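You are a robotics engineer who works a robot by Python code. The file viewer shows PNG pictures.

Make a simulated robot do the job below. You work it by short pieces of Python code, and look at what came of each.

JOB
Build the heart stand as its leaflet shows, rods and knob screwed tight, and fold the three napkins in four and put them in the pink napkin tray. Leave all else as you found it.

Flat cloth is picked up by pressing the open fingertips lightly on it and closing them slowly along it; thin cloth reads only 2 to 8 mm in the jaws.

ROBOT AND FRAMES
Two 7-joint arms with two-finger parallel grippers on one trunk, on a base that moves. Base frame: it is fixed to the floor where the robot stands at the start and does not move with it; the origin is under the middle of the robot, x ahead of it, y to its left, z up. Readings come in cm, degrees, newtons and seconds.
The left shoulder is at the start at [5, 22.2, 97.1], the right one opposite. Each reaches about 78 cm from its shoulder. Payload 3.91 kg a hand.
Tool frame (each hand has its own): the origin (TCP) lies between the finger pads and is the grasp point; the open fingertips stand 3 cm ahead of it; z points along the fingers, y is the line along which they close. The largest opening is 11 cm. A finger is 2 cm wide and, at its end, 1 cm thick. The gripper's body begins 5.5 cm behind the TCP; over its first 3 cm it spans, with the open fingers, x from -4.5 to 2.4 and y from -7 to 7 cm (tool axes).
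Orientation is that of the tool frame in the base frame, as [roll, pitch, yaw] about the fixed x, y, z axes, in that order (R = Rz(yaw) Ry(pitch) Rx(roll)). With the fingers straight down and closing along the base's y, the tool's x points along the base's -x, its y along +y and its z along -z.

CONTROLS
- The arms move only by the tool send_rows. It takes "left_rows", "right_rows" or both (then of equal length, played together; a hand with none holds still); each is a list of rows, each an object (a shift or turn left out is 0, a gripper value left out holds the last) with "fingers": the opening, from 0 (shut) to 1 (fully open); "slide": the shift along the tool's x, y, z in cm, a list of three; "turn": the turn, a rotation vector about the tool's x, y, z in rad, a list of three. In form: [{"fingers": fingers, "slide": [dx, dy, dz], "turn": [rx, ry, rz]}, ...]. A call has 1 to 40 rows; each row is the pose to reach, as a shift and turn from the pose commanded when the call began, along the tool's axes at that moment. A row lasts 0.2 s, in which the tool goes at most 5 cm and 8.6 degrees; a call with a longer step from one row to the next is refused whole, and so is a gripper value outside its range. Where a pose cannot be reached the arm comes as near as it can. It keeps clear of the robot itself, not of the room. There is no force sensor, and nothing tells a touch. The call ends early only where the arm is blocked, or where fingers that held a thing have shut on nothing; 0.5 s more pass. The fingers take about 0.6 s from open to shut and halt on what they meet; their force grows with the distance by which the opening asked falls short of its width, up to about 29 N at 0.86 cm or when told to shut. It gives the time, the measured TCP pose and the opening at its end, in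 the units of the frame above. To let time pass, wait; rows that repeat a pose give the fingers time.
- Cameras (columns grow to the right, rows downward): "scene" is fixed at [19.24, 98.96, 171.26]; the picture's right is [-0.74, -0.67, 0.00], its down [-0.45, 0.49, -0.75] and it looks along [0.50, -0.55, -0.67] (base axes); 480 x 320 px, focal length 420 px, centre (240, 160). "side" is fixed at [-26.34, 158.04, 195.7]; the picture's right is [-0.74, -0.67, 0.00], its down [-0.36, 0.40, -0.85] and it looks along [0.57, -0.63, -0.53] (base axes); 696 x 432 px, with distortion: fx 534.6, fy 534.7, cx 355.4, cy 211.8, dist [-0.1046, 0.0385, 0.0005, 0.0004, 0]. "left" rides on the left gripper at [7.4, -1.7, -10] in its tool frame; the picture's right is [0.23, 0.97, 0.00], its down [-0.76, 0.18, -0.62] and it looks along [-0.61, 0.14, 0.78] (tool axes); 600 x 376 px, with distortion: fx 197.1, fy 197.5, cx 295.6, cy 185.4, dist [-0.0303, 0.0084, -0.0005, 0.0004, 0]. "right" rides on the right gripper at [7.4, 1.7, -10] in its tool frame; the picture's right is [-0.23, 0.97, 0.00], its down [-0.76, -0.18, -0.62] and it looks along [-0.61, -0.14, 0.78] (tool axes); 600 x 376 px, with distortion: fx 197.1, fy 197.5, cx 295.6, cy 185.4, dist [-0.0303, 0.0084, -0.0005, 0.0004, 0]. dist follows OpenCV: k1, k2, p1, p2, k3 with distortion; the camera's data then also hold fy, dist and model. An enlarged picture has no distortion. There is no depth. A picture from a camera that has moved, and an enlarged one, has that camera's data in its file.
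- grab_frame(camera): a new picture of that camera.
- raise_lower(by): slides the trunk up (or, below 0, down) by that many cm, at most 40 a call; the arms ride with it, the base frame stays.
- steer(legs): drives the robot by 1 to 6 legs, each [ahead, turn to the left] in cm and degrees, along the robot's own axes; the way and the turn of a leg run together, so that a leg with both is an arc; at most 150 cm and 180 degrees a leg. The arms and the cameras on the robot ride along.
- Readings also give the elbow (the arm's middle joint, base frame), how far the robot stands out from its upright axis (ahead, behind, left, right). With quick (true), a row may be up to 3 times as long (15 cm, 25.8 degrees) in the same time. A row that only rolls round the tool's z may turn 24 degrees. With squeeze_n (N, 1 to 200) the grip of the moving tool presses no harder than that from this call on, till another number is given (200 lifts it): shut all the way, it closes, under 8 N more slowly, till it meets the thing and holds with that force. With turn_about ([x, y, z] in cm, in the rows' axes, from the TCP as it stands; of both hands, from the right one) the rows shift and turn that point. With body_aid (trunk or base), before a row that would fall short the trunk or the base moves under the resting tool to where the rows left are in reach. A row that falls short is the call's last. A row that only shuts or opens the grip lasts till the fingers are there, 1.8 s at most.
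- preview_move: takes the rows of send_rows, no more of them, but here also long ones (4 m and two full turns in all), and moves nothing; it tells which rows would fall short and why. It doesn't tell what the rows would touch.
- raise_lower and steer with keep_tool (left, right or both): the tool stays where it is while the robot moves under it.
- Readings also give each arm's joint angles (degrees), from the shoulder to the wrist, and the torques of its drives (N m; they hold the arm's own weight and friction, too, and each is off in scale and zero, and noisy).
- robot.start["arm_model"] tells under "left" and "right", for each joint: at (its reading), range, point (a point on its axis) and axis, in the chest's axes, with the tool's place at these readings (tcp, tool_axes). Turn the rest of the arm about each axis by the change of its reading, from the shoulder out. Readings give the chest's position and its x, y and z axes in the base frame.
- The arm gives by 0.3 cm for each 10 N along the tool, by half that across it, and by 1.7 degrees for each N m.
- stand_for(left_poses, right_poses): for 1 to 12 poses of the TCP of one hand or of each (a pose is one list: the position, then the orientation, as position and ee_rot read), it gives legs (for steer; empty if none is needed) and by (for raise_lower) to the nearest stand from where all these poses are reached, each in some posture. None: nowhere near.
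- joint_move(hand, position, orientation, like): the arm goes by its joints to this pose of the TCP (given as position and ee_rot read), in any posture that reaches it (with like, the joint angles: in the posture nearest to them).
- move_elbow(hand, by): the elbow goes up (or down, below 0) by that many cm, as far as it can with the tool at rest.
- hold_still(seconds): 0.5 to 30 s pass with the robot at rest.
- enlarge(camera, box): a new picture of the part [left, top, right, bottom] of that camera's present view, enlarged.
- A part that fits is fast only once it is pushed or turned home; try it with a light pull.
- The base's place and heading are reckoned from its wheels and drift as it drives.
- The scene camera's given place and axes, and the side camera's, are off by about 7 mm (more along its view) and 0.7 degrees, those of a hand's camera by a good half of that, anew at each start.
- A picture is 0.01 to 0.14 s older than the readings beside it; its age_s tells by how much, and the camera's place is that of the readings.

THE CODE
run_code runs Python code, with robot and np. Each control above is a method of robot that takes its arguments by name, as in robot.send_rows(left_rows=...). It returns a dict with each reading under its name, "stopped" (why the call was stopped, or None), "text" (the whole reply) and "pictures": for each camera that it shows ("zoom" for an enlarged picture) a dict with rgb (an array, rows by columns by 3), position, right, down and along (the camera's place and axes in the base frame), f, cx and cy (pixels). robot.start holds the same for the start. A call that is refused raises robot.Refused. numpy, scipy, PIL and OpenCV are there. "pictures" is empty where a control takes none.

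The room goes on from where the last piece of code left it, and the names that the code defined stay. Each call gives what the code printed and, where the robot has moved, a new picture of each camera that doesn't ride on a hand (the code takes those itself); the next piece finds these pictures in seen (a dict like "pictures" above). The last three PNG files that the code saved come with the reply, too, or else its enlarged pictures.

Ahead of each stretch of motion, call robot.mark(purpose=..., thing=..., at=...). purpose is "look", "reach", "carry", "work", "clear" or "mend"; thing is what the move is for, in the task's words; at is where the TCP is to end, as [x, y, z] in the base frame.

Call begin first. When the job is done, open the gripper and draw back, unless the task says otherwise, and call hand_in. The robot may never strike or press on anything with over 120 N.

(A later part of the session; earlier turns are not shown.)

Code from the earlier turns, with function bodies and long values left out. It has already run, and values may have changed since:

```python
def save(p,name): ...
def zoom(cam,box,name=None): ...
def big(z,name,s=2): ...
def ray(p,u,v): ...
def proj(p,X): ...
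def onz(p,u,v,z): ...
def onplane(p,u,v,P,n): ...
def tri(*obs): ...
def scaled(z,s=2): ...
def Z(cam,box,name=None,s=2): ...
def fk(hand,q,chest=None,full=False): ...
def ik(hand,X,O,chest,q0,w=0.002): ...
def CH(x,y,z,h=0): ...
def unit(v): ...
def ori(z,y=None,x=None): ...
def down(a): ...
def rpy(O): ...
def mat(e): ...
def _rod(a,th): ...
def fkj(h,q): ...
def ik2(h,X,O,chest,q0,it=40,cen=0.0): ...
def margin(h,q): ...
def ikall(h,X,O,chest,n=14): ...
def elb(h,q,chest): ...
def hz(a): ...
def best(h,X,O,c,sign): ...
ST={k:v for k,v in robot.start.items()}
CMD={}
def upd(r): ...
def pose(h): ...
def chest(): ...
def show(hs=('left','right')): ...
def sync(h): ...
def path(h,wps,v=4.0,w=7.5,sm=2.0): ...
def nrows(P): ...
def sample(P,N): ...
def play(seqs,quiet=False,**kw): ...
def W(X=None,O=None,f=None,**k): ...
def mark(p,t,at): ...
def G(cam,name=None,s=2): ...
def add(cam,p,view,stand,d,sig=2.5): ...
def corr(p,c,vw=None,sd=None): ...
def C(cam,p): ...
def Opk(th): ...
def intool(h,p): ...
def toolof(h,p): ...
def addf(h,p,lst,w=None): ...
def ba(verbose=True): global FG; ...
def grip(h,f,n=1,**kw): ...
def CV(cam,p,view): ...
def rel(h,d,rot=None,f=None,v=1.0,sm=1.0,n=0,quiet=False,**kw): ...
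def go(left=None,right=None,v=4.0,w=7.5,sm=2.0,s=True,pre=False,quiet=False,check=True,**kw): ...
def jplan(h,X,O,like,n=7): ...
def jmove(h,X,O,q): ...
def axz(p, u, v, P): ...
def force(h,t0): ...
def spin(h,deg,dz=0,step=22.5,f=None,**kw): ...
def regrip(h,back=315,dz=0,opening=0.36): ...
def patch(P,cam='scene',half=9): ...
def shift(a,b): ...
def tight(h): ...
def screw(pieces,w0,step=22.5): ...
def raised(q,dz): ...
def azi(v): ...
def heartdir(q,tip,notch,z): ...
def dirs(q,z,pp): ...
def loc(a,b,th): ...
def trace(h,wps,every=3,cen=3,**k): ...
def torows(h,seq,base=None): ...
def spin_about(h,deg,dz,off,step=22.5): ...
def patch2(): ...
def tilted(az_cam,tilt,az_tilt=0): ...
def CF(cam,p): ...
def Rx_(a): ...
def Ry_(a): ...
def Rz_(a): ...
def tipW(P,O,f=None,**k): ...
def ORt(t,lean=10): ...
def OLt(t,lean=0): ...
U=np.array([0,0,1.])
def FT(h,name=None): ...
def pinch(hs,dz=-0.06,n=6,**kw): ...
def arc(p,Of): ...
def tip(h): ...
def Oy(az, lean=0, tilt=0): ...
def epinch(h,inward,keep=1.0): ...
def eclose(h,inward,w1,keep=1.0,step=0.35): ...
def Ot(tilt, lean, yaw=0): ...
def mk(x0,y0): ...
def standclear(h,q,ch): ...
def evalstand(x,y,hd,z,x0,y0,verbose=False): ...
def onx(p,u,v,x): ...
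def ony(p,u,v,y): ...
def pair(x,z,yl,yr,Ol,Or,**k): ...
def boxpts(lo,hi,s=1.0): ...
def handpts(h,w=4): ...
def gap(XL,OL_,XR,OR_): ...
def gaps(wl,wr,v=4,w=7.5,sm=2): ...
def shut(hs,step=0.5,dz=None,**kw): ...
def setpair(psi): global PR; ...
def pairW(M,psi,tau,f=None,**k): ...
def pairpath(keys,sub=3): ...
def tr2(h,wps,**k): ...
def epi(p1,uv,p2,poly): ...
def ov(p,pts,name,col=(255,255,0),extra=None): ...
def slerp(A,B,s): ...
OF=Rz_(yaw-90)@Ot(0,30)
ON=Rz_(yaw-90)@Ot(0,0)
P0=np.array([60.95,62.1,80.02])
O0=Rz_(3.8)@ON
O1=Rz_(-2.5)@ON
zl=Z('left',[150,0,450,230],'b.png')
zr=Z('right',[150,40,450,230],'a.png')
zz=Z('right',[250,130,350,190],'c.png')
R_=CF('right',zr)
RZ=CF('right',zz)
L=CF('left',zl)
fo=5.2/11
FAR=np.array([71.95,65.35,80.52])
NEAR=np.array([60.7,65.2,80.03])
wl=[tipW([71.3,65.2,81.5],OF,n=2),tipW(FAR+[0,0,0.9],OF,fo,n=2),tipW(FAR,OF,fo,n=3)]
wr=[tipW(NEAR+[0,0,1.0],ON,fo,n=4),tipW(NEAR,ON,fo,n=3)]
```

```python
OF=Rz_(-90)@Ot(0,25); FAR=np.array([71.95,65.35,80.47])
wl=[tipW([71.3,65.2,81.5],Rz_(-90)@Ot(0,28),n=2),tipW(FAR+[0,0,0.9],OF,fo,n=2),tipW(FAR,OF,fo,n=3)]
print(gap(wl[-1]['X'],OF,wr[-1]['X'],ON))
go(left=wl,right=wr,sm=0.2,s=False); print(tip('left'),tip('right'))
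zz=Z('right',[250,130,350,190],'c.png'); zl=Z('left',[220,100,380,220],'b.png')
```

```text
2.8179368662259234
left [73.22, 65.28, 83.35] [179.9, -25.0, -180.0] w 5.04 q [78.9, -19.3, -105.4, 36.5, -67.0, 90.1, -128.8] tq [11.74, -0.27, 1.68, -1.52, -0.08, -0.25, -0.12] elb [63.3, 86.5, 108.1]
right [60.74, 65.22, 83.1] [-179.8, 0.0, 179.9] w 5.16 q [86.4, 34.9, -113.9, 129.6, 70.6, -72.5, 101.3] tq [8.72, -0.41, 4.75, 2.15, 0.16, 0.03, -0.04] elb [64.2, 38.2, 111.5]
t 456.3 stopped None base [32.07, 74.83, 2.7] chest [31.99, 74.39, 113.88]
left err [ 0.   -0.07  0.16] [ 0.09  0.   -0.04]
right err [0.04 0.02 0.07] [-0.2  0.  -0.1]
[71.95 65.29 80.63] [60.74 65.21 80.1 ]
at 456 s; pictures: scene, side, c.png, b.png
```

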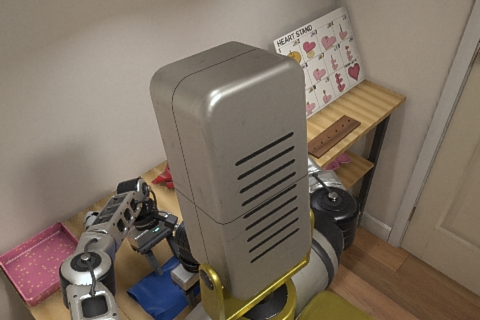

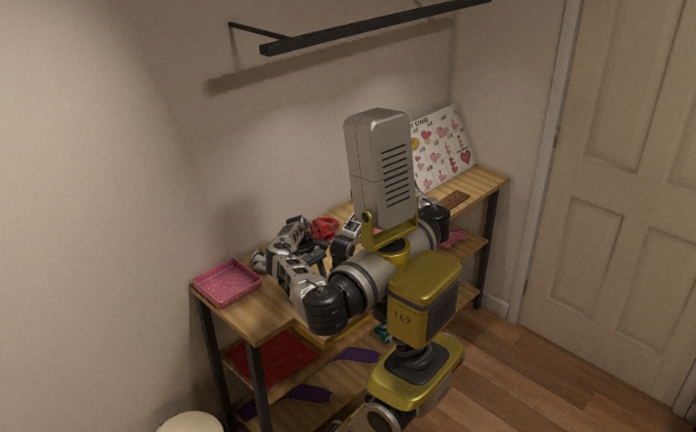

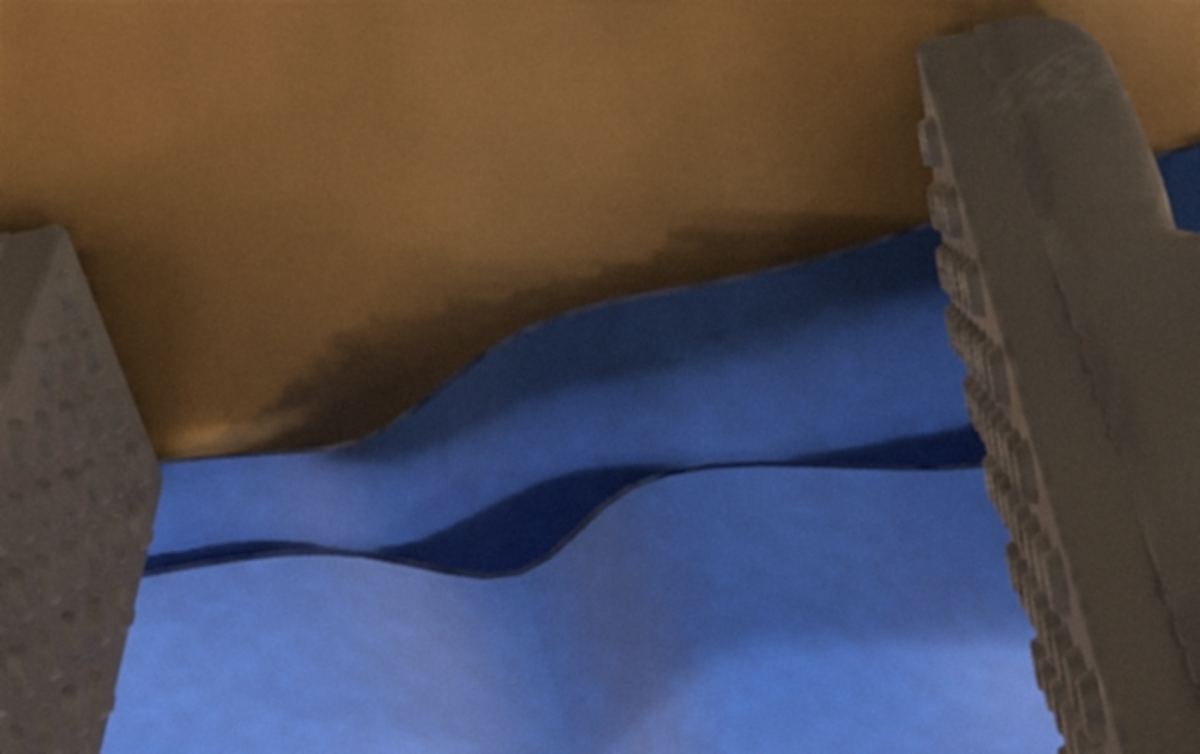

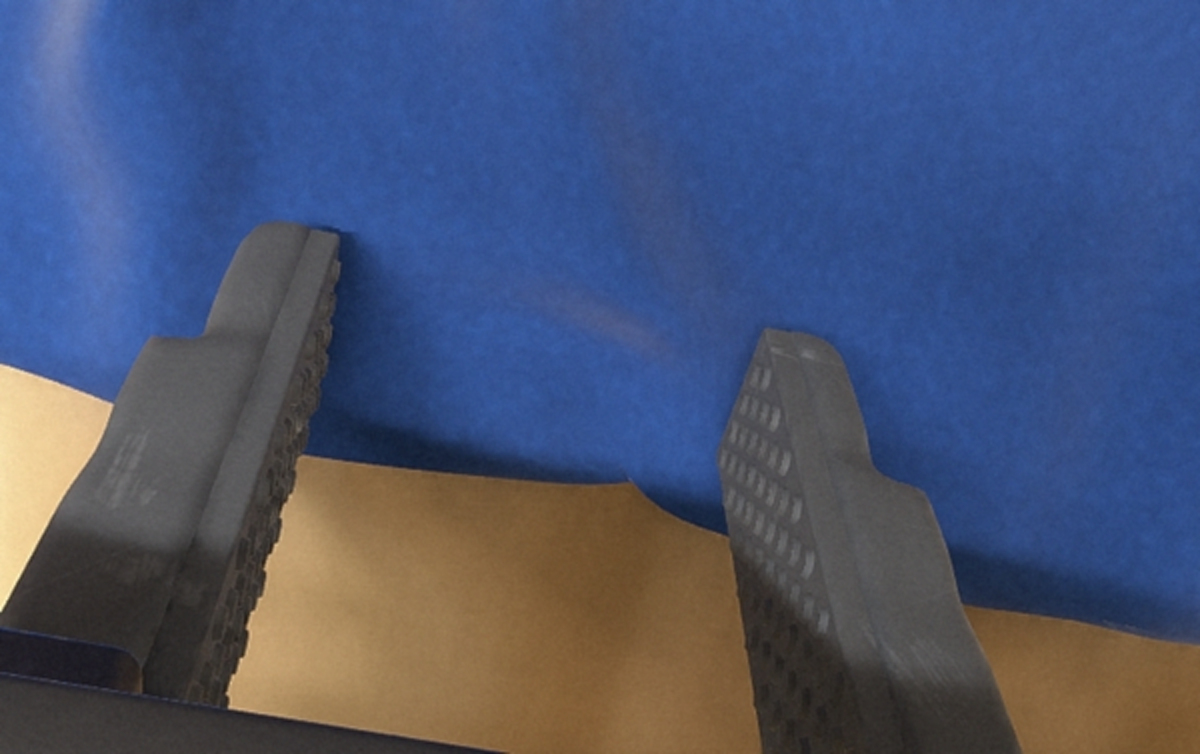

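```python
RZ=CF('right',zz); X,O=pose('right'); w_=ST['right_grip_width']
for sy in (-1,1):
    for sx in (-1,1): P=X+O@[sx,sy*w_/2,3]; print(P,proj(RZ,P).round())
for uv in [(62,228),(160,480),(920,48),(165,460),(330,450),(560,315),(925,227)]: print('b',uv,onz(RZ,*uv,80.2).round(2),onz(RZ,*uv,80.5).round(2))
for uv in [(148,572),(320,555),(500,576),(680,470),(980,466)]: print('t',uv,onz(RZ,*uv,80.4).round(2),onz(RZ,*uv,80.7).round(2))
zl=Z('left',[200,0,400,130],'b.png'); zr=Z('right',[220,130,320,200],'a.png')
```

```text
[61.74 62.63 80.11] [178. 476.]
[59.74 62.63 80.11] [ 77. 214.]
[61.74 67.79 80.09] [941. 329.]
[59.74 67.79 80.09] [901.  41.]
b (62, 228) [59.77 62.54 80.2 ] [59.63 62.64 80.5 ]
b (160, 480) [61.69 62.53 80.2 ] [61.51 62.63 80.5 ]
b (920, 48) [59.76 67.89 80.2 ] [59.63 67.87 80.5 ]
b (165, 460) [61.54 62.61 80.2 ] [61.36 62.71 80.5 ]
b (330, 450) [61.71 63.71 80.2 ] [61.53 63.79 80.5 ]
b (560, 315) [61.05 65.42 80.2 ] [60.88 65.46 80.5 ]
b (925, 227) [60.94 67.77 80.2 ] [60.77 67.75 80.5 ]
t (148, 572) [62.26 62.27 80.4 ] [62.07 62.38 80.7 ]
t (320, 555) [62.38 63.46 80.4 ] [62.18 63.54 80.7 ]
t (500, 576) [62.82 64.61 80.4 ] [62.61 64.66 80.7 ]
t (680, 470) [62.24 65.97 80.4 ] [62.04 65.99 80.7 ]
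t (980, 466) [62.64 67.89 80.4 ] [62.44 67.88 80.7 ]
at 456 s; pictures: b.png, a.png
```

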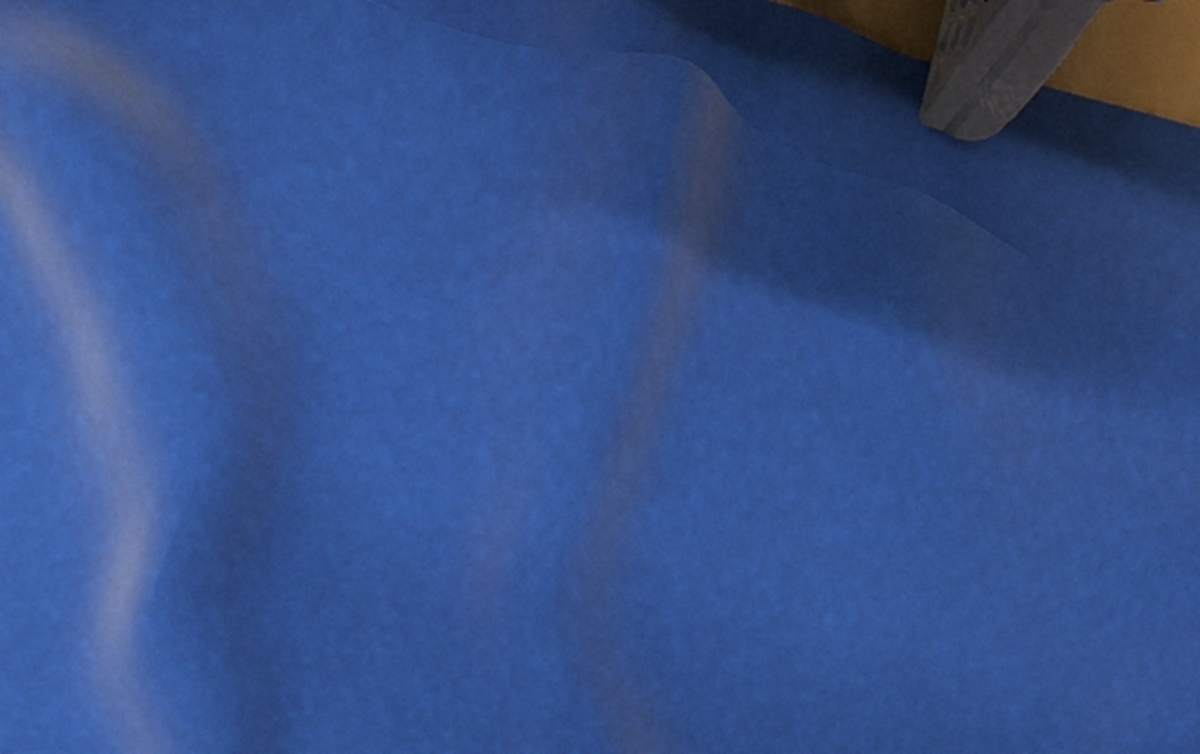

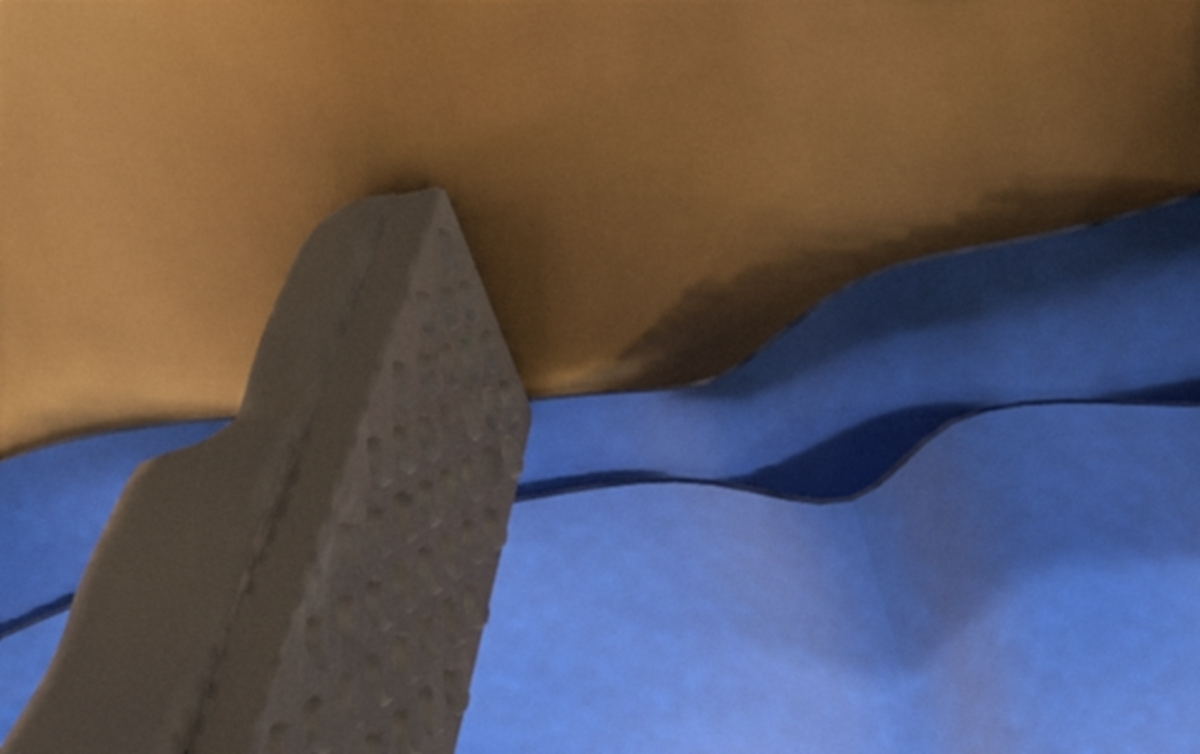

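```python
NEAR=np.array([61.1,65.2,79.97])
go(right=[tipW([60.7,65.2,80.75],ON,n=1),tipW([61.1,65.2,80.75],ON,n=1),tipW(NEAR,ON,n=2),tipW(NEAR-0.01*U,ON,n=1)],sm=0.1,s=False); print(tip('right'))
zz=Z('right',[250,130,350,190],'c.png')
```

```text
right [61.08, 65.23, 83.09] [-179.9, 0.0, -180.0] w 5.16 q [86.3, 35.1, -113.6, 129.0, 70.9, -72.4, 100.4] tq [7.29, -0.24, 3.81, 1.31, -0.05, -0.04, 0.0] elb [64.2, 38.1, 111.5]
t 457.8 stopped None base [32.07, 74.83, 2.7] chest [31.97, 74.41, 113.88]
right err [-0.02  0.03  0.13] [-0.1 -0.   0. ]
[61.08 65.22 80.09]
at 458 s; pictures: scene, side, c.png
```

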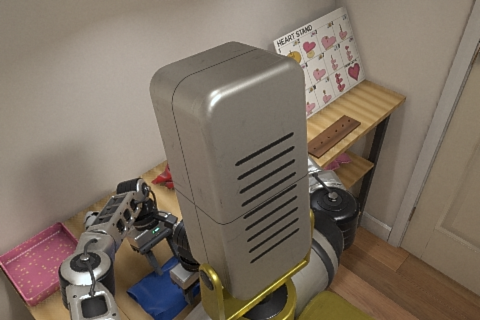

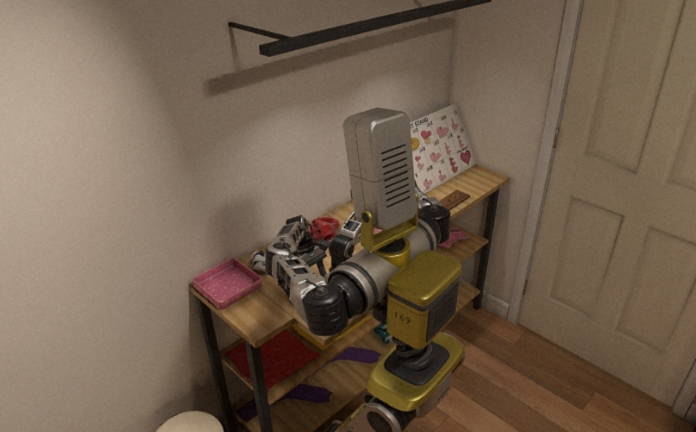

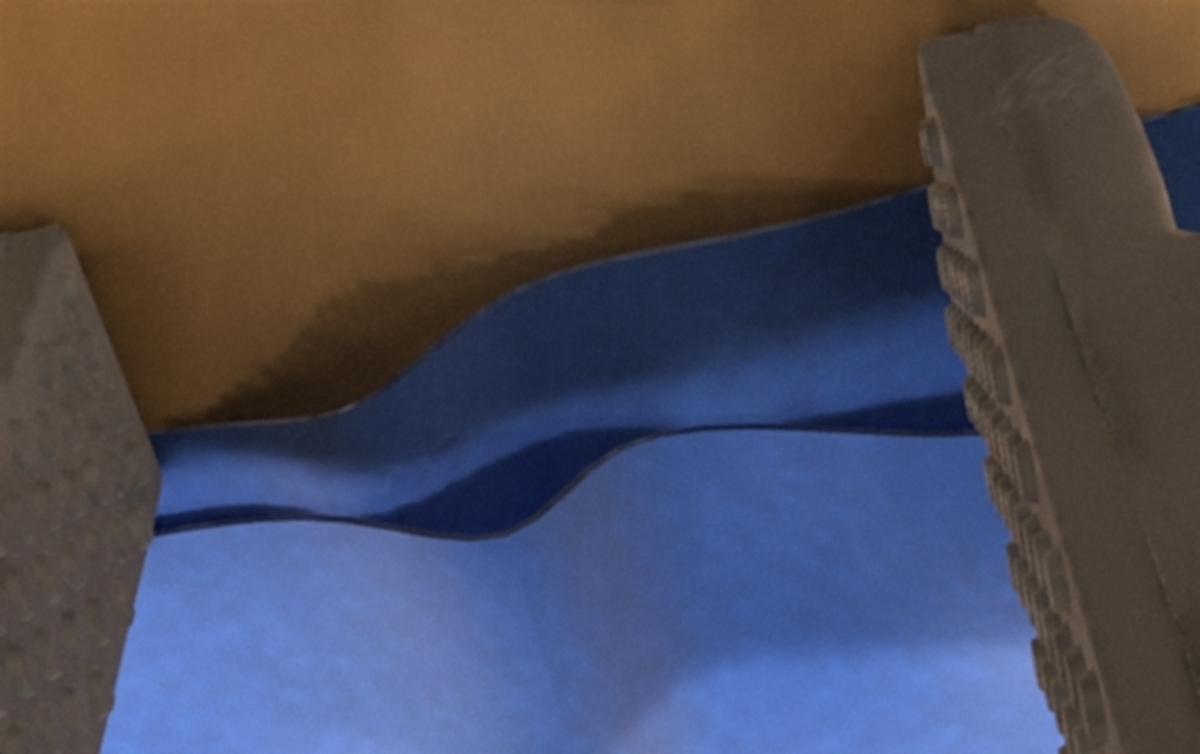

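```python
mark('work','blue napkin, second fold',pose('right')[0])
shut(['left','right'],step=0.5)
zz=Z('right',[220,110,380,215],'c.png'); zl=Z('left',[150,0,450,230],'b.png'); show()
```

```text
{'left': 0.39, 'right': 0.18} 467.2 None
left [73.22, 65.28, 83.36] [-180.0, -25.5, -179.9] w 0.39 q [78.7, -19.5, -105.2, 35.7, -66.8, 90.5, -129.1] tq [12.37, -0.47, 1.65, -1.92, -0.15, -0.12, -0.09] elb [63.2, 86.4, 108.0]
right [61.11, 65.25, 83.09] [180.0, 0.2, -179.8] w 0.18 q [86.3, 35.1, -113.6, 129.1, 70.6, -72.5, 100.4] tq [7.58, -1.12, 4.7, 2.35, 0.28, 0.03, -0.02] elb [64.2, 38.1, 111.4]
t 467.2 stopped None base [32.07, 74.83, 2.7] chest [32.0, 74.4, 113.87]
at 467 s; pictures: scene, side, c.png, b.png
```

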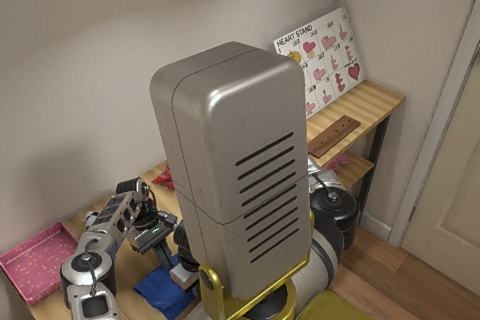

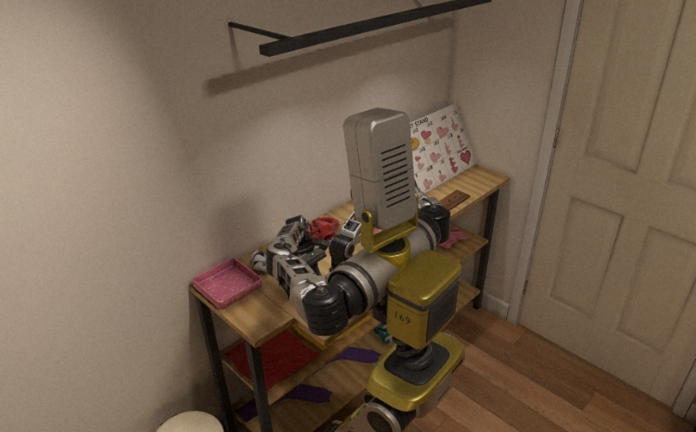

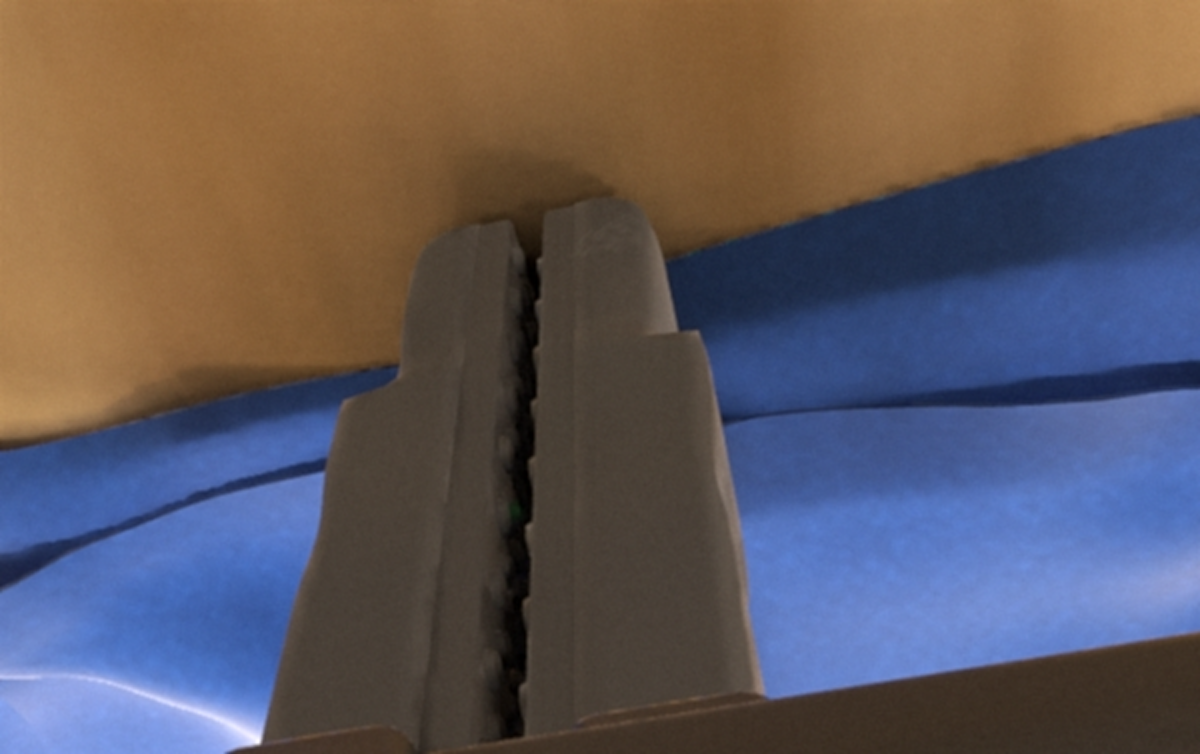

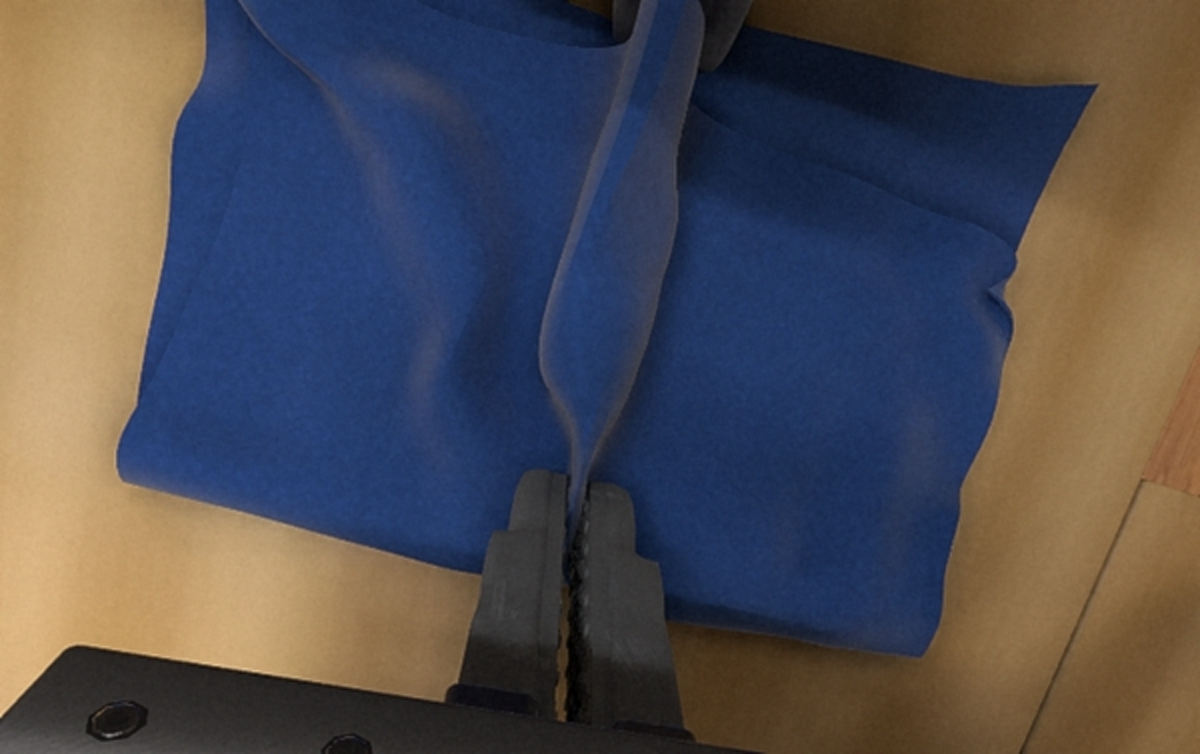

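```python
sync('left');sync('right')
X,O=CMD['left']; cl=(X.copy(),O.copy()); CMD['left']=(X+[-0.25,0,-0.1],O)
M=setpair(-90); CMD['left']=cl; PS=np.r_[M,-90,0]; print(M)
keys=[([M[0],M[1],84],-90,0,2),([66,65.5,93.5],-87,0,3.5)]
wl,wr,PSn=pairpath(keys)
keys2=[([72,71,97.5],-55,5,5),([85,81,97],-15,25,6),([96,84.7,96],-2.5,38,4.5)]
mark('carry','blue napkin',wr[-1]['X'])
go(left=wl,right=wr,s=False); PS=PSn
zz=Z('right',[180,40,420,220],'c.png'); zl=Z('left',[150,0,450,230],'b.png'); zc=Z('scene',[100,200,220,320],'a.png')
```

```text
[66.4  65.26 80.09]
left [72.46, 65.89, 96.42] [-179.9, -25.0, -177.3] w 0.39 q [94.7, -11.2, -98.8, 53.8, -58.0, 95.9, -115.8] tq [13.76, 0.76, 3.82, -2.6, 0.34, 0.29, -0.11] elb [65.0, 90.6, 115.9]
right [60.85, 65.17, 96.4] [-180.0, 0.0, -176.9] w 0.18 q [102.5, 38.8, -98.5, 135.1, 96.4, -82.7, 95.0] tq [7.63, -1.53, 5.47, -0.68, 0.09, -0.04, -0.04] elb [62.9, 36.6, 118.8]
t 469.5 stopped None base [32.07, 74.83, 2.7] chest [32.04, 74.4, 113.81]
left err [-0.1   0.03 -0.25] [-0.07 -0.5  -0.36]
right err [ 0.13 -0.04 -0.1 ] [-0.01  0.2  -0.1 ]
at 471 s; pictures: scene, side, c.png, b.png, a.png
```

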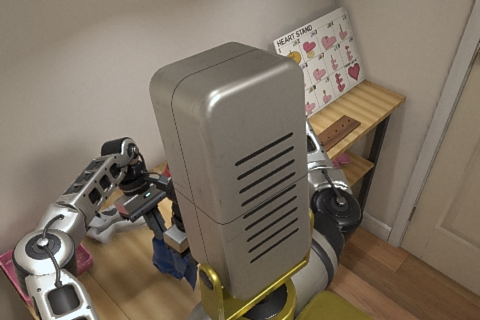

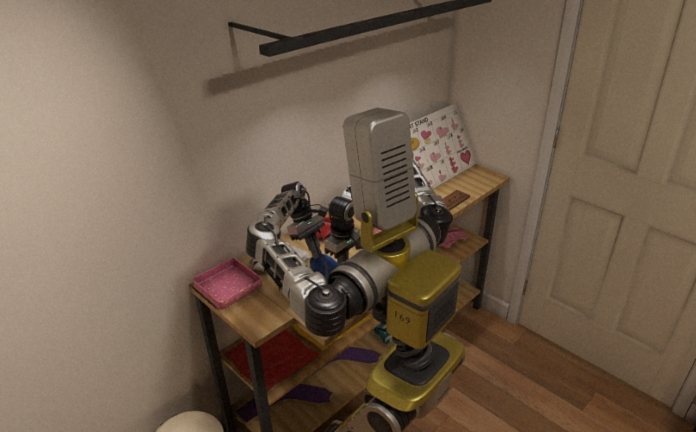

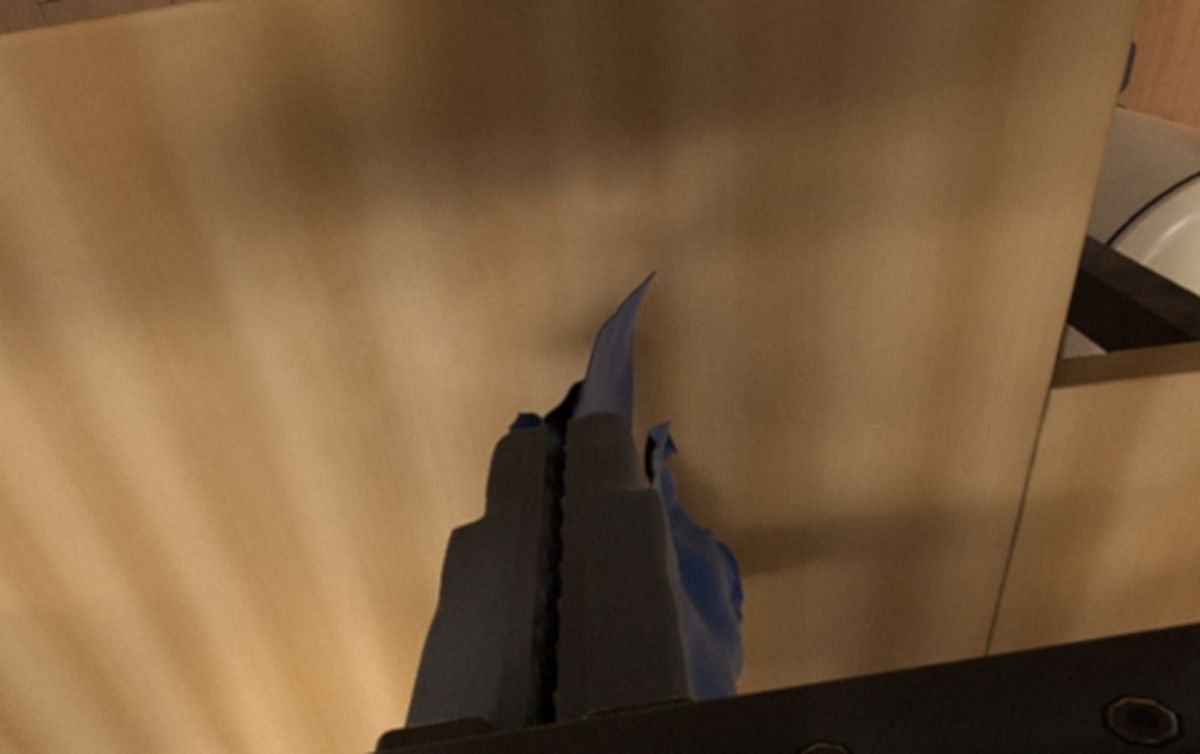

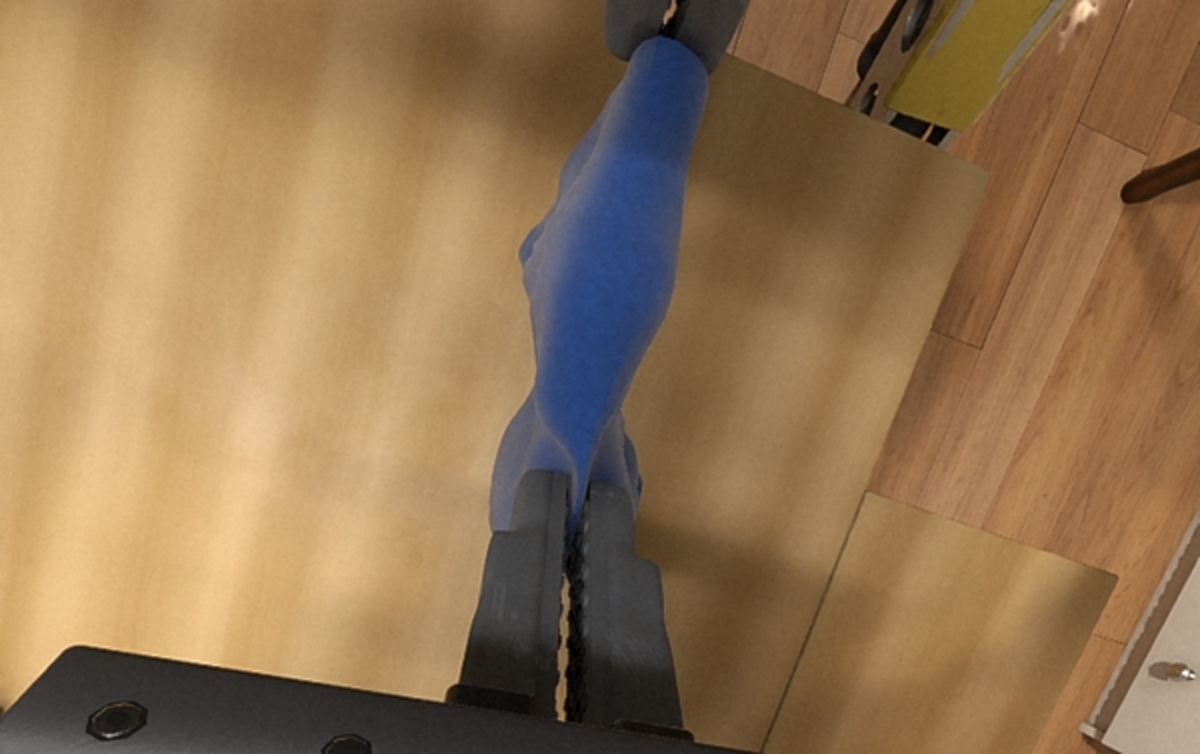

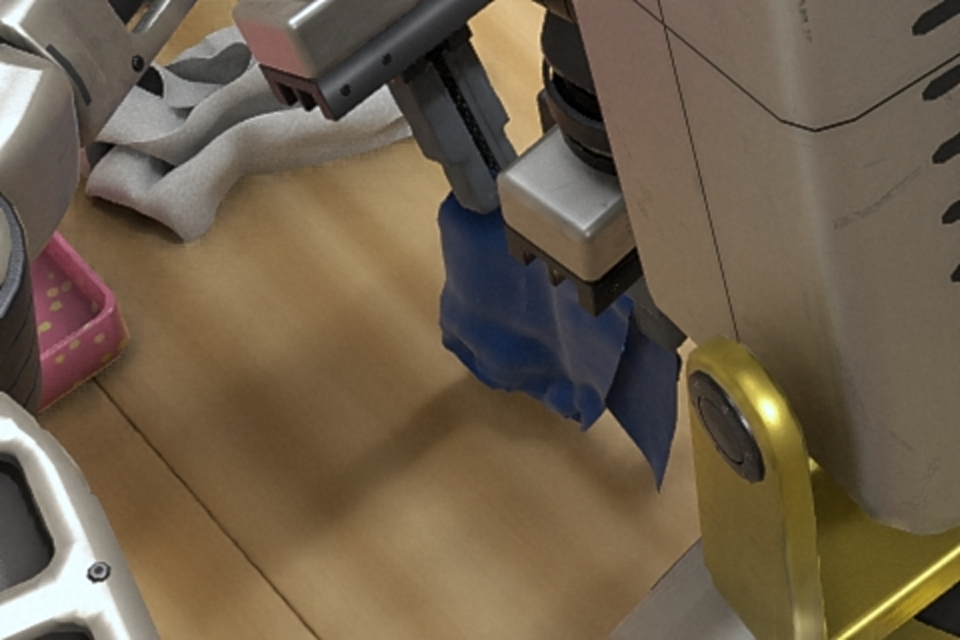

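```python
S_=CF('scene',zc); R_=CF('right',zz)
print('inner',tri((S_,660,490),(R_,655,271))); print('outer',tri((S_,585,431),(R_,668,422)))
for uv in [(440,205),(442,335),(490,388),(630,320)]: print(uv,ony(S_,*uv,67.0).round(1))
wl,wr,PSn=pairpath(keys2+[([100,84.7,92],-3,40,3)]); go(left=wl,right=wr,s=False,pre=True); tr2('right',wr)
```

```text
inner (array([60.11, 67.36, 84.89]), array([0.06, 0.06]))
outer (array([64.89, 67.32, 84.12]), array([0.09, 0.09]))
(440, 205) [73.6 67.  92.4]
(442, 335) [76.3 67.  79.9]
(490, 388) [72.9 67.  78.9]
(630, 320) [60.8 67.  96.2]
21 rows: every row is in reach
right stand clearance 13.0 end q [  91.   -5. -106.   48.   64.  -61.  -19.] 0.0
at 471 s; pictures: scene, side
```

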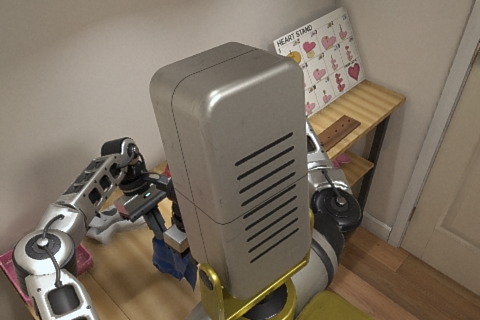

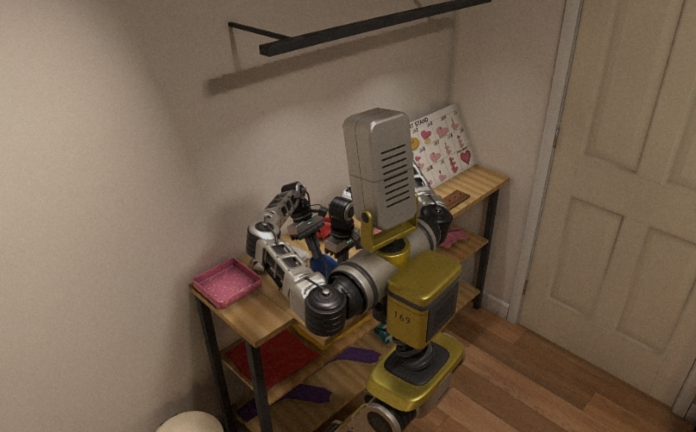

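```python
wl,wr,PSn=pairpath([([72,71,97.5],-55,5,6),([85,81,97],-15,25,7),([96,84.3,96],-2.5,38,5),([100.2,84.2,92.2],-2.5,40,4)])
mark('carry','blue napkin',wr[-1]['X'])
go(left=wl,right=wr,s=False); PS=PSn
zz=Z('right',[150,20,450,230],'c.png'); zl=Z('left',[150,0,450,230],'b.png'); zc=Z('side',[170,220,290,320],'a.png')
```

```text
left [98.47, 90.81, 94.51] [-136.8, -19.1, -109.8] w 0.36 q [86.5, 30.3, -96.6, 61.8, -76.0, 35.8, -80.6] tq [15.74, 1.14, 4.75, -1.74, 0.18, -0.99, -0.11] elb [61.9, 111.4, 112.0]
right [97.97, 78.92, 94.37] [-140.1, 0.2, -92.3] w 0.18 q [92.2, -3.6, -107.5, 49.0, 65.4, -59.4, -19.5] tq [15.13, -0.72, 4.53, -1.77, -0.53, 0.21, -0.09] elb [67.5, 57.7, 114.4]
t 475.9 stopped None base [32.07, 74.83, 2.7] chest [32.03, 74.39, 113.84]
left err [ 0.03 -0.04 -0.11] [ 0.12 -0.31 -0.24]
right err [-0.08 -0.08 -0.14] [ 0.18  0.09 -0.08]
at 476 s; pictures: scene, side, c.png, b.png, a.png
```

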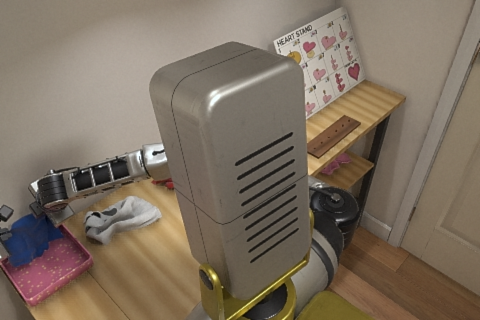

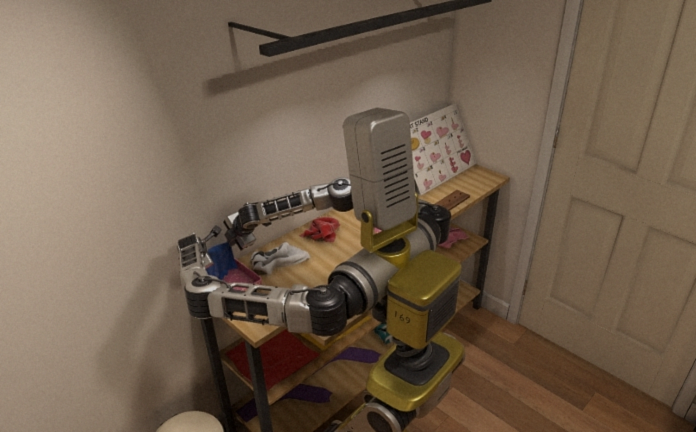

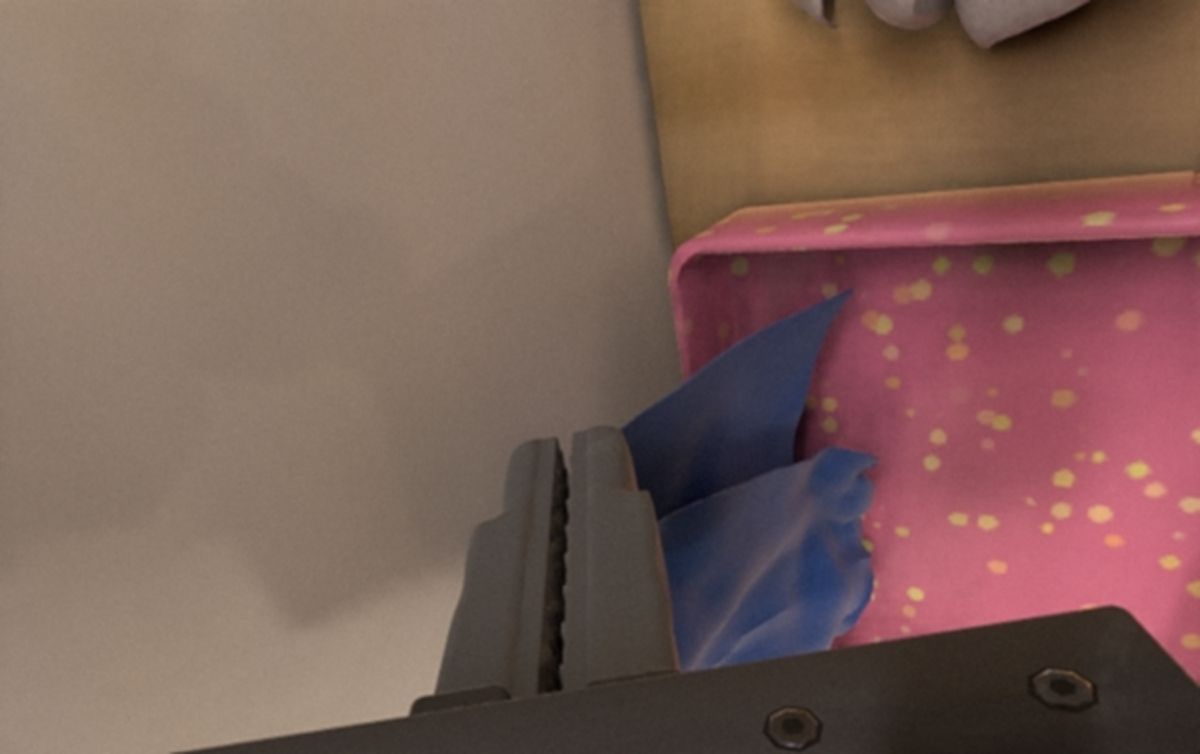

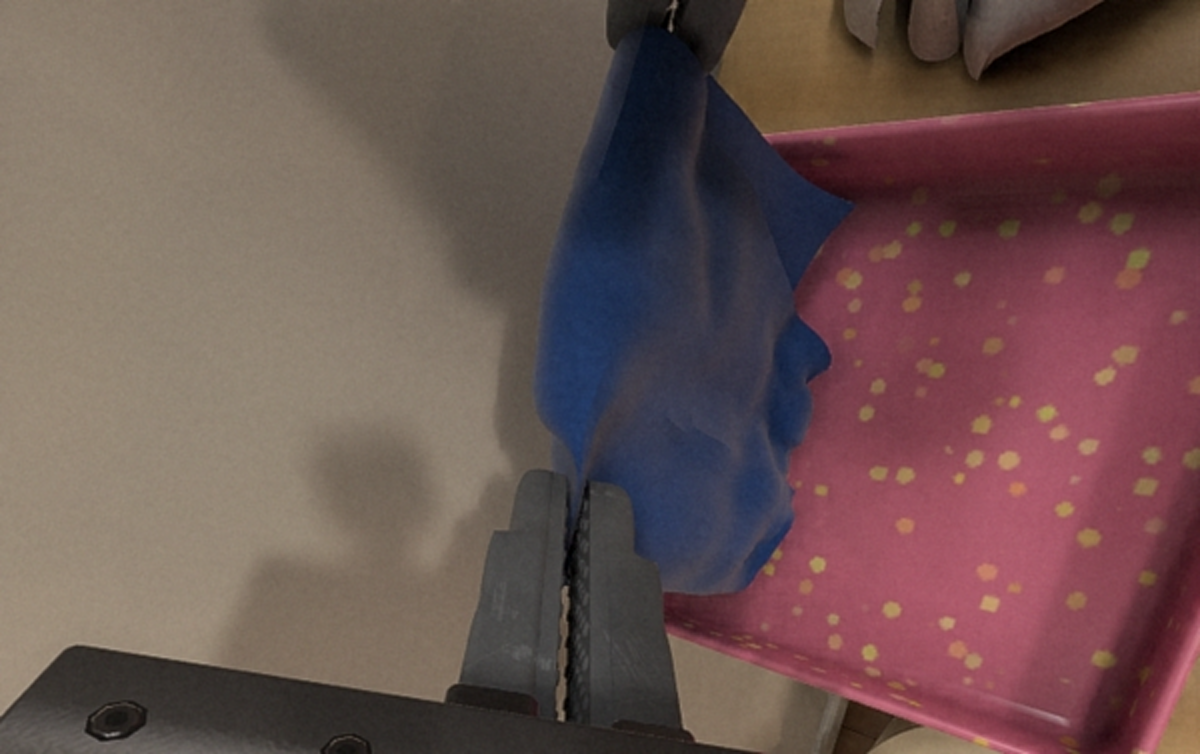

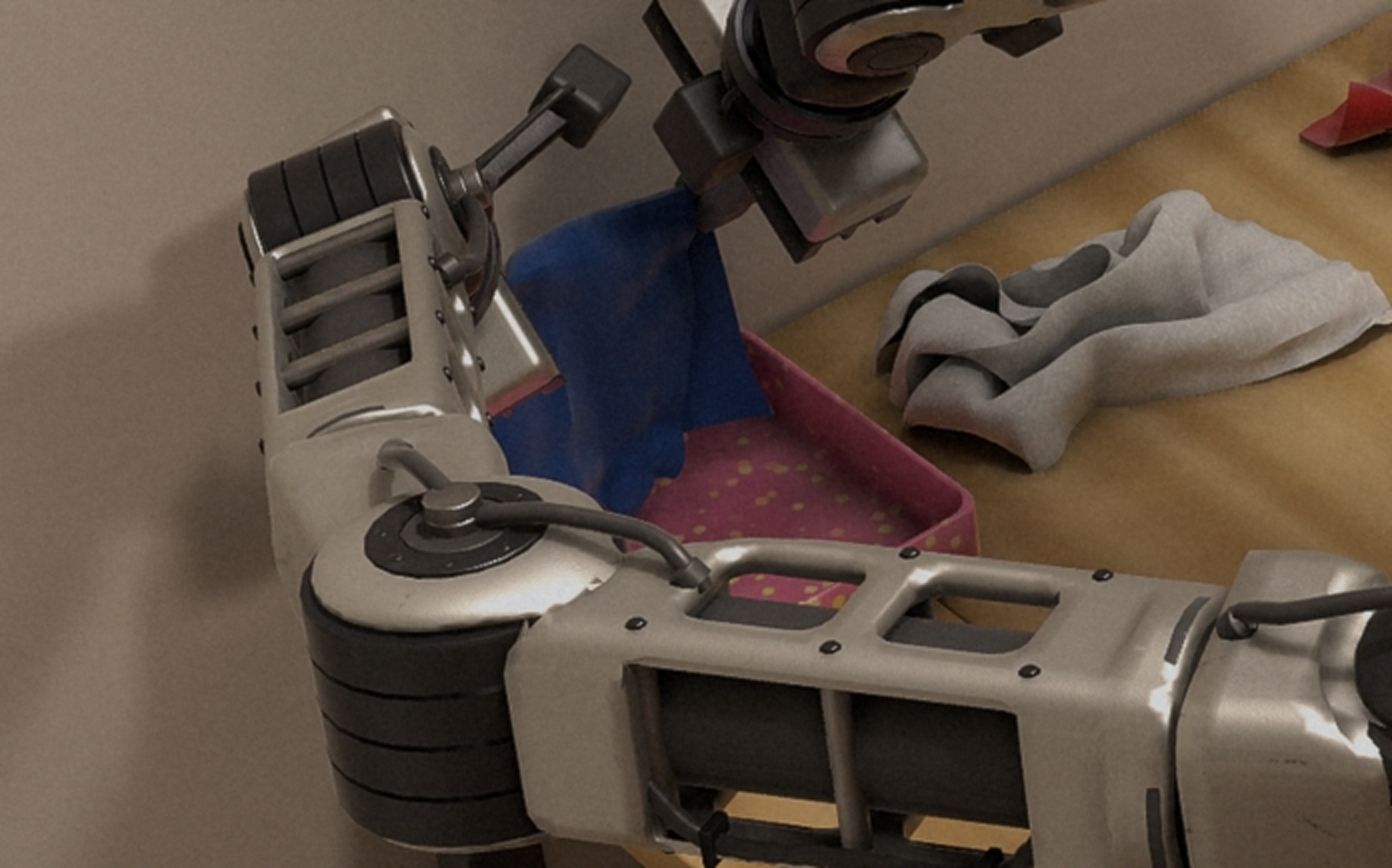

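```python
R_=CF('right',zz); L=CF('left',zl); SD=CF('side',zc)
print(tri((R_,851,290),(L,854,205)),tri((R_,877,460),(L,830,358)),tri((R_,851,290),(SD,774,414)))
for uv in [(745,590),(790,530),(793,490),(665,592)]: print([onz(L,*uv,z).round(1) for z in (82,83,84,88)])
for uv in [(765,133),(1195,92),(667,630),(1120,750)]: print('rim',onz(L,*uv,83.3).round(1))
for uv in [(680,262),(1195,238),(690,370)]: print('rimR',onz(R_,*uv,83.3).round(1))
```

```text
(array([98.14, 78.46, 82.45]), array([0.04, 0.04])) (array([97.49, 83.3 , 82.8 ]), array([0.11, 0.11])) (array([98.17, 78.46, 82.4 ]), array([0.03, 0.03]))
[array([98.9, 91.5, 82. ]), array([98.6, 91.4, 83. ]), array([98.3, 91.2, 84. ]), array([96.9, 90.7, 88. ])]
[array([97.8, 89. , 82. ]), array([97.5, 89. , 83. ]), array([97.2, 89. , 84. ]), array([96.1, 88.9, 88. ])]
[array([98. , 87.6, 82. ]), array([97.7, 87.6, 83. ]), array([97.4, 87.7, 84. ]), array([96.3, 87.8, 88. ])]
[array([102.1,  92.4,  82. ]), array([101.7,  92.2,  83. ]), array([101.2,  92. ,  84. ]), array([99.3, 91.4, 88. ])]
rim [101.3  76.4  83.3]
rim [90.3 76.9 83.3]
rim [101.1  93.6  83.3]
rim [87.4 93.1 83.3]
rimR [102.9  77.2  83.3]
rimR [91.2 77.5 83.3]
rimR [103.2  80.5  83.3]
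at 476 s; pictures: none, as the robot has not moved
```

```python
wl,wr,PSn=pairpath([([101.7,84.1,91.6],-2.5,42,3),([101.5,84.1,90.3],-2.5,42,2),([98,84.25,89.2],-2.5,44,4),([94.3,84.4,86.2],-2.5,46,4)])
mark('carry','blue napkin into the pink tray',wr[-1]['X'])
go(left=wl,right=wr,s=False,sm=0.6); PS=PSn
zz=Z('right',[150,20,450,230],'c.png'); zl=Z('left',[150,0,450,230],'b.png'); zc=Z('side',[170,220,290,320],'a.png')
```

```text
left [92.34, 91.05, 88.28] [-130.7, -17.4, -111.5] w 0.36 q [84.7, 40.0, -108.7, 82.8, -105.0, 16.6, -51.4] tq [14.6, 0.69, 5.03, -1.84, 0.03, -0.87, -0.14] elb [58.8, 115.7, 111.1]
right [91.86, 79.15, 88.15] [-134.4, 0.0, -92.2] w 0.18 q [89.6, 0.8, -115.3, 70.6, 47.7, -61.8, 6.8] tq [13.66, -0.47, 5.1, -0.78, -0.69, -0.25, -0.04] elb [67.8, 55.3, 112.9]
t 479.7 stopped None base [32.07, 74.83, 2.7] chest [32.04, 74.38, 113.92]
left err [ 0.04 -0.01 -0.11] [-0.06 -0.34 -0.02]
right err [-0.06 -0.06 -0.14] [0.02 0.4  0.02]
at 481 s; pictures: scene, side, c.png, b.png, a.png
```

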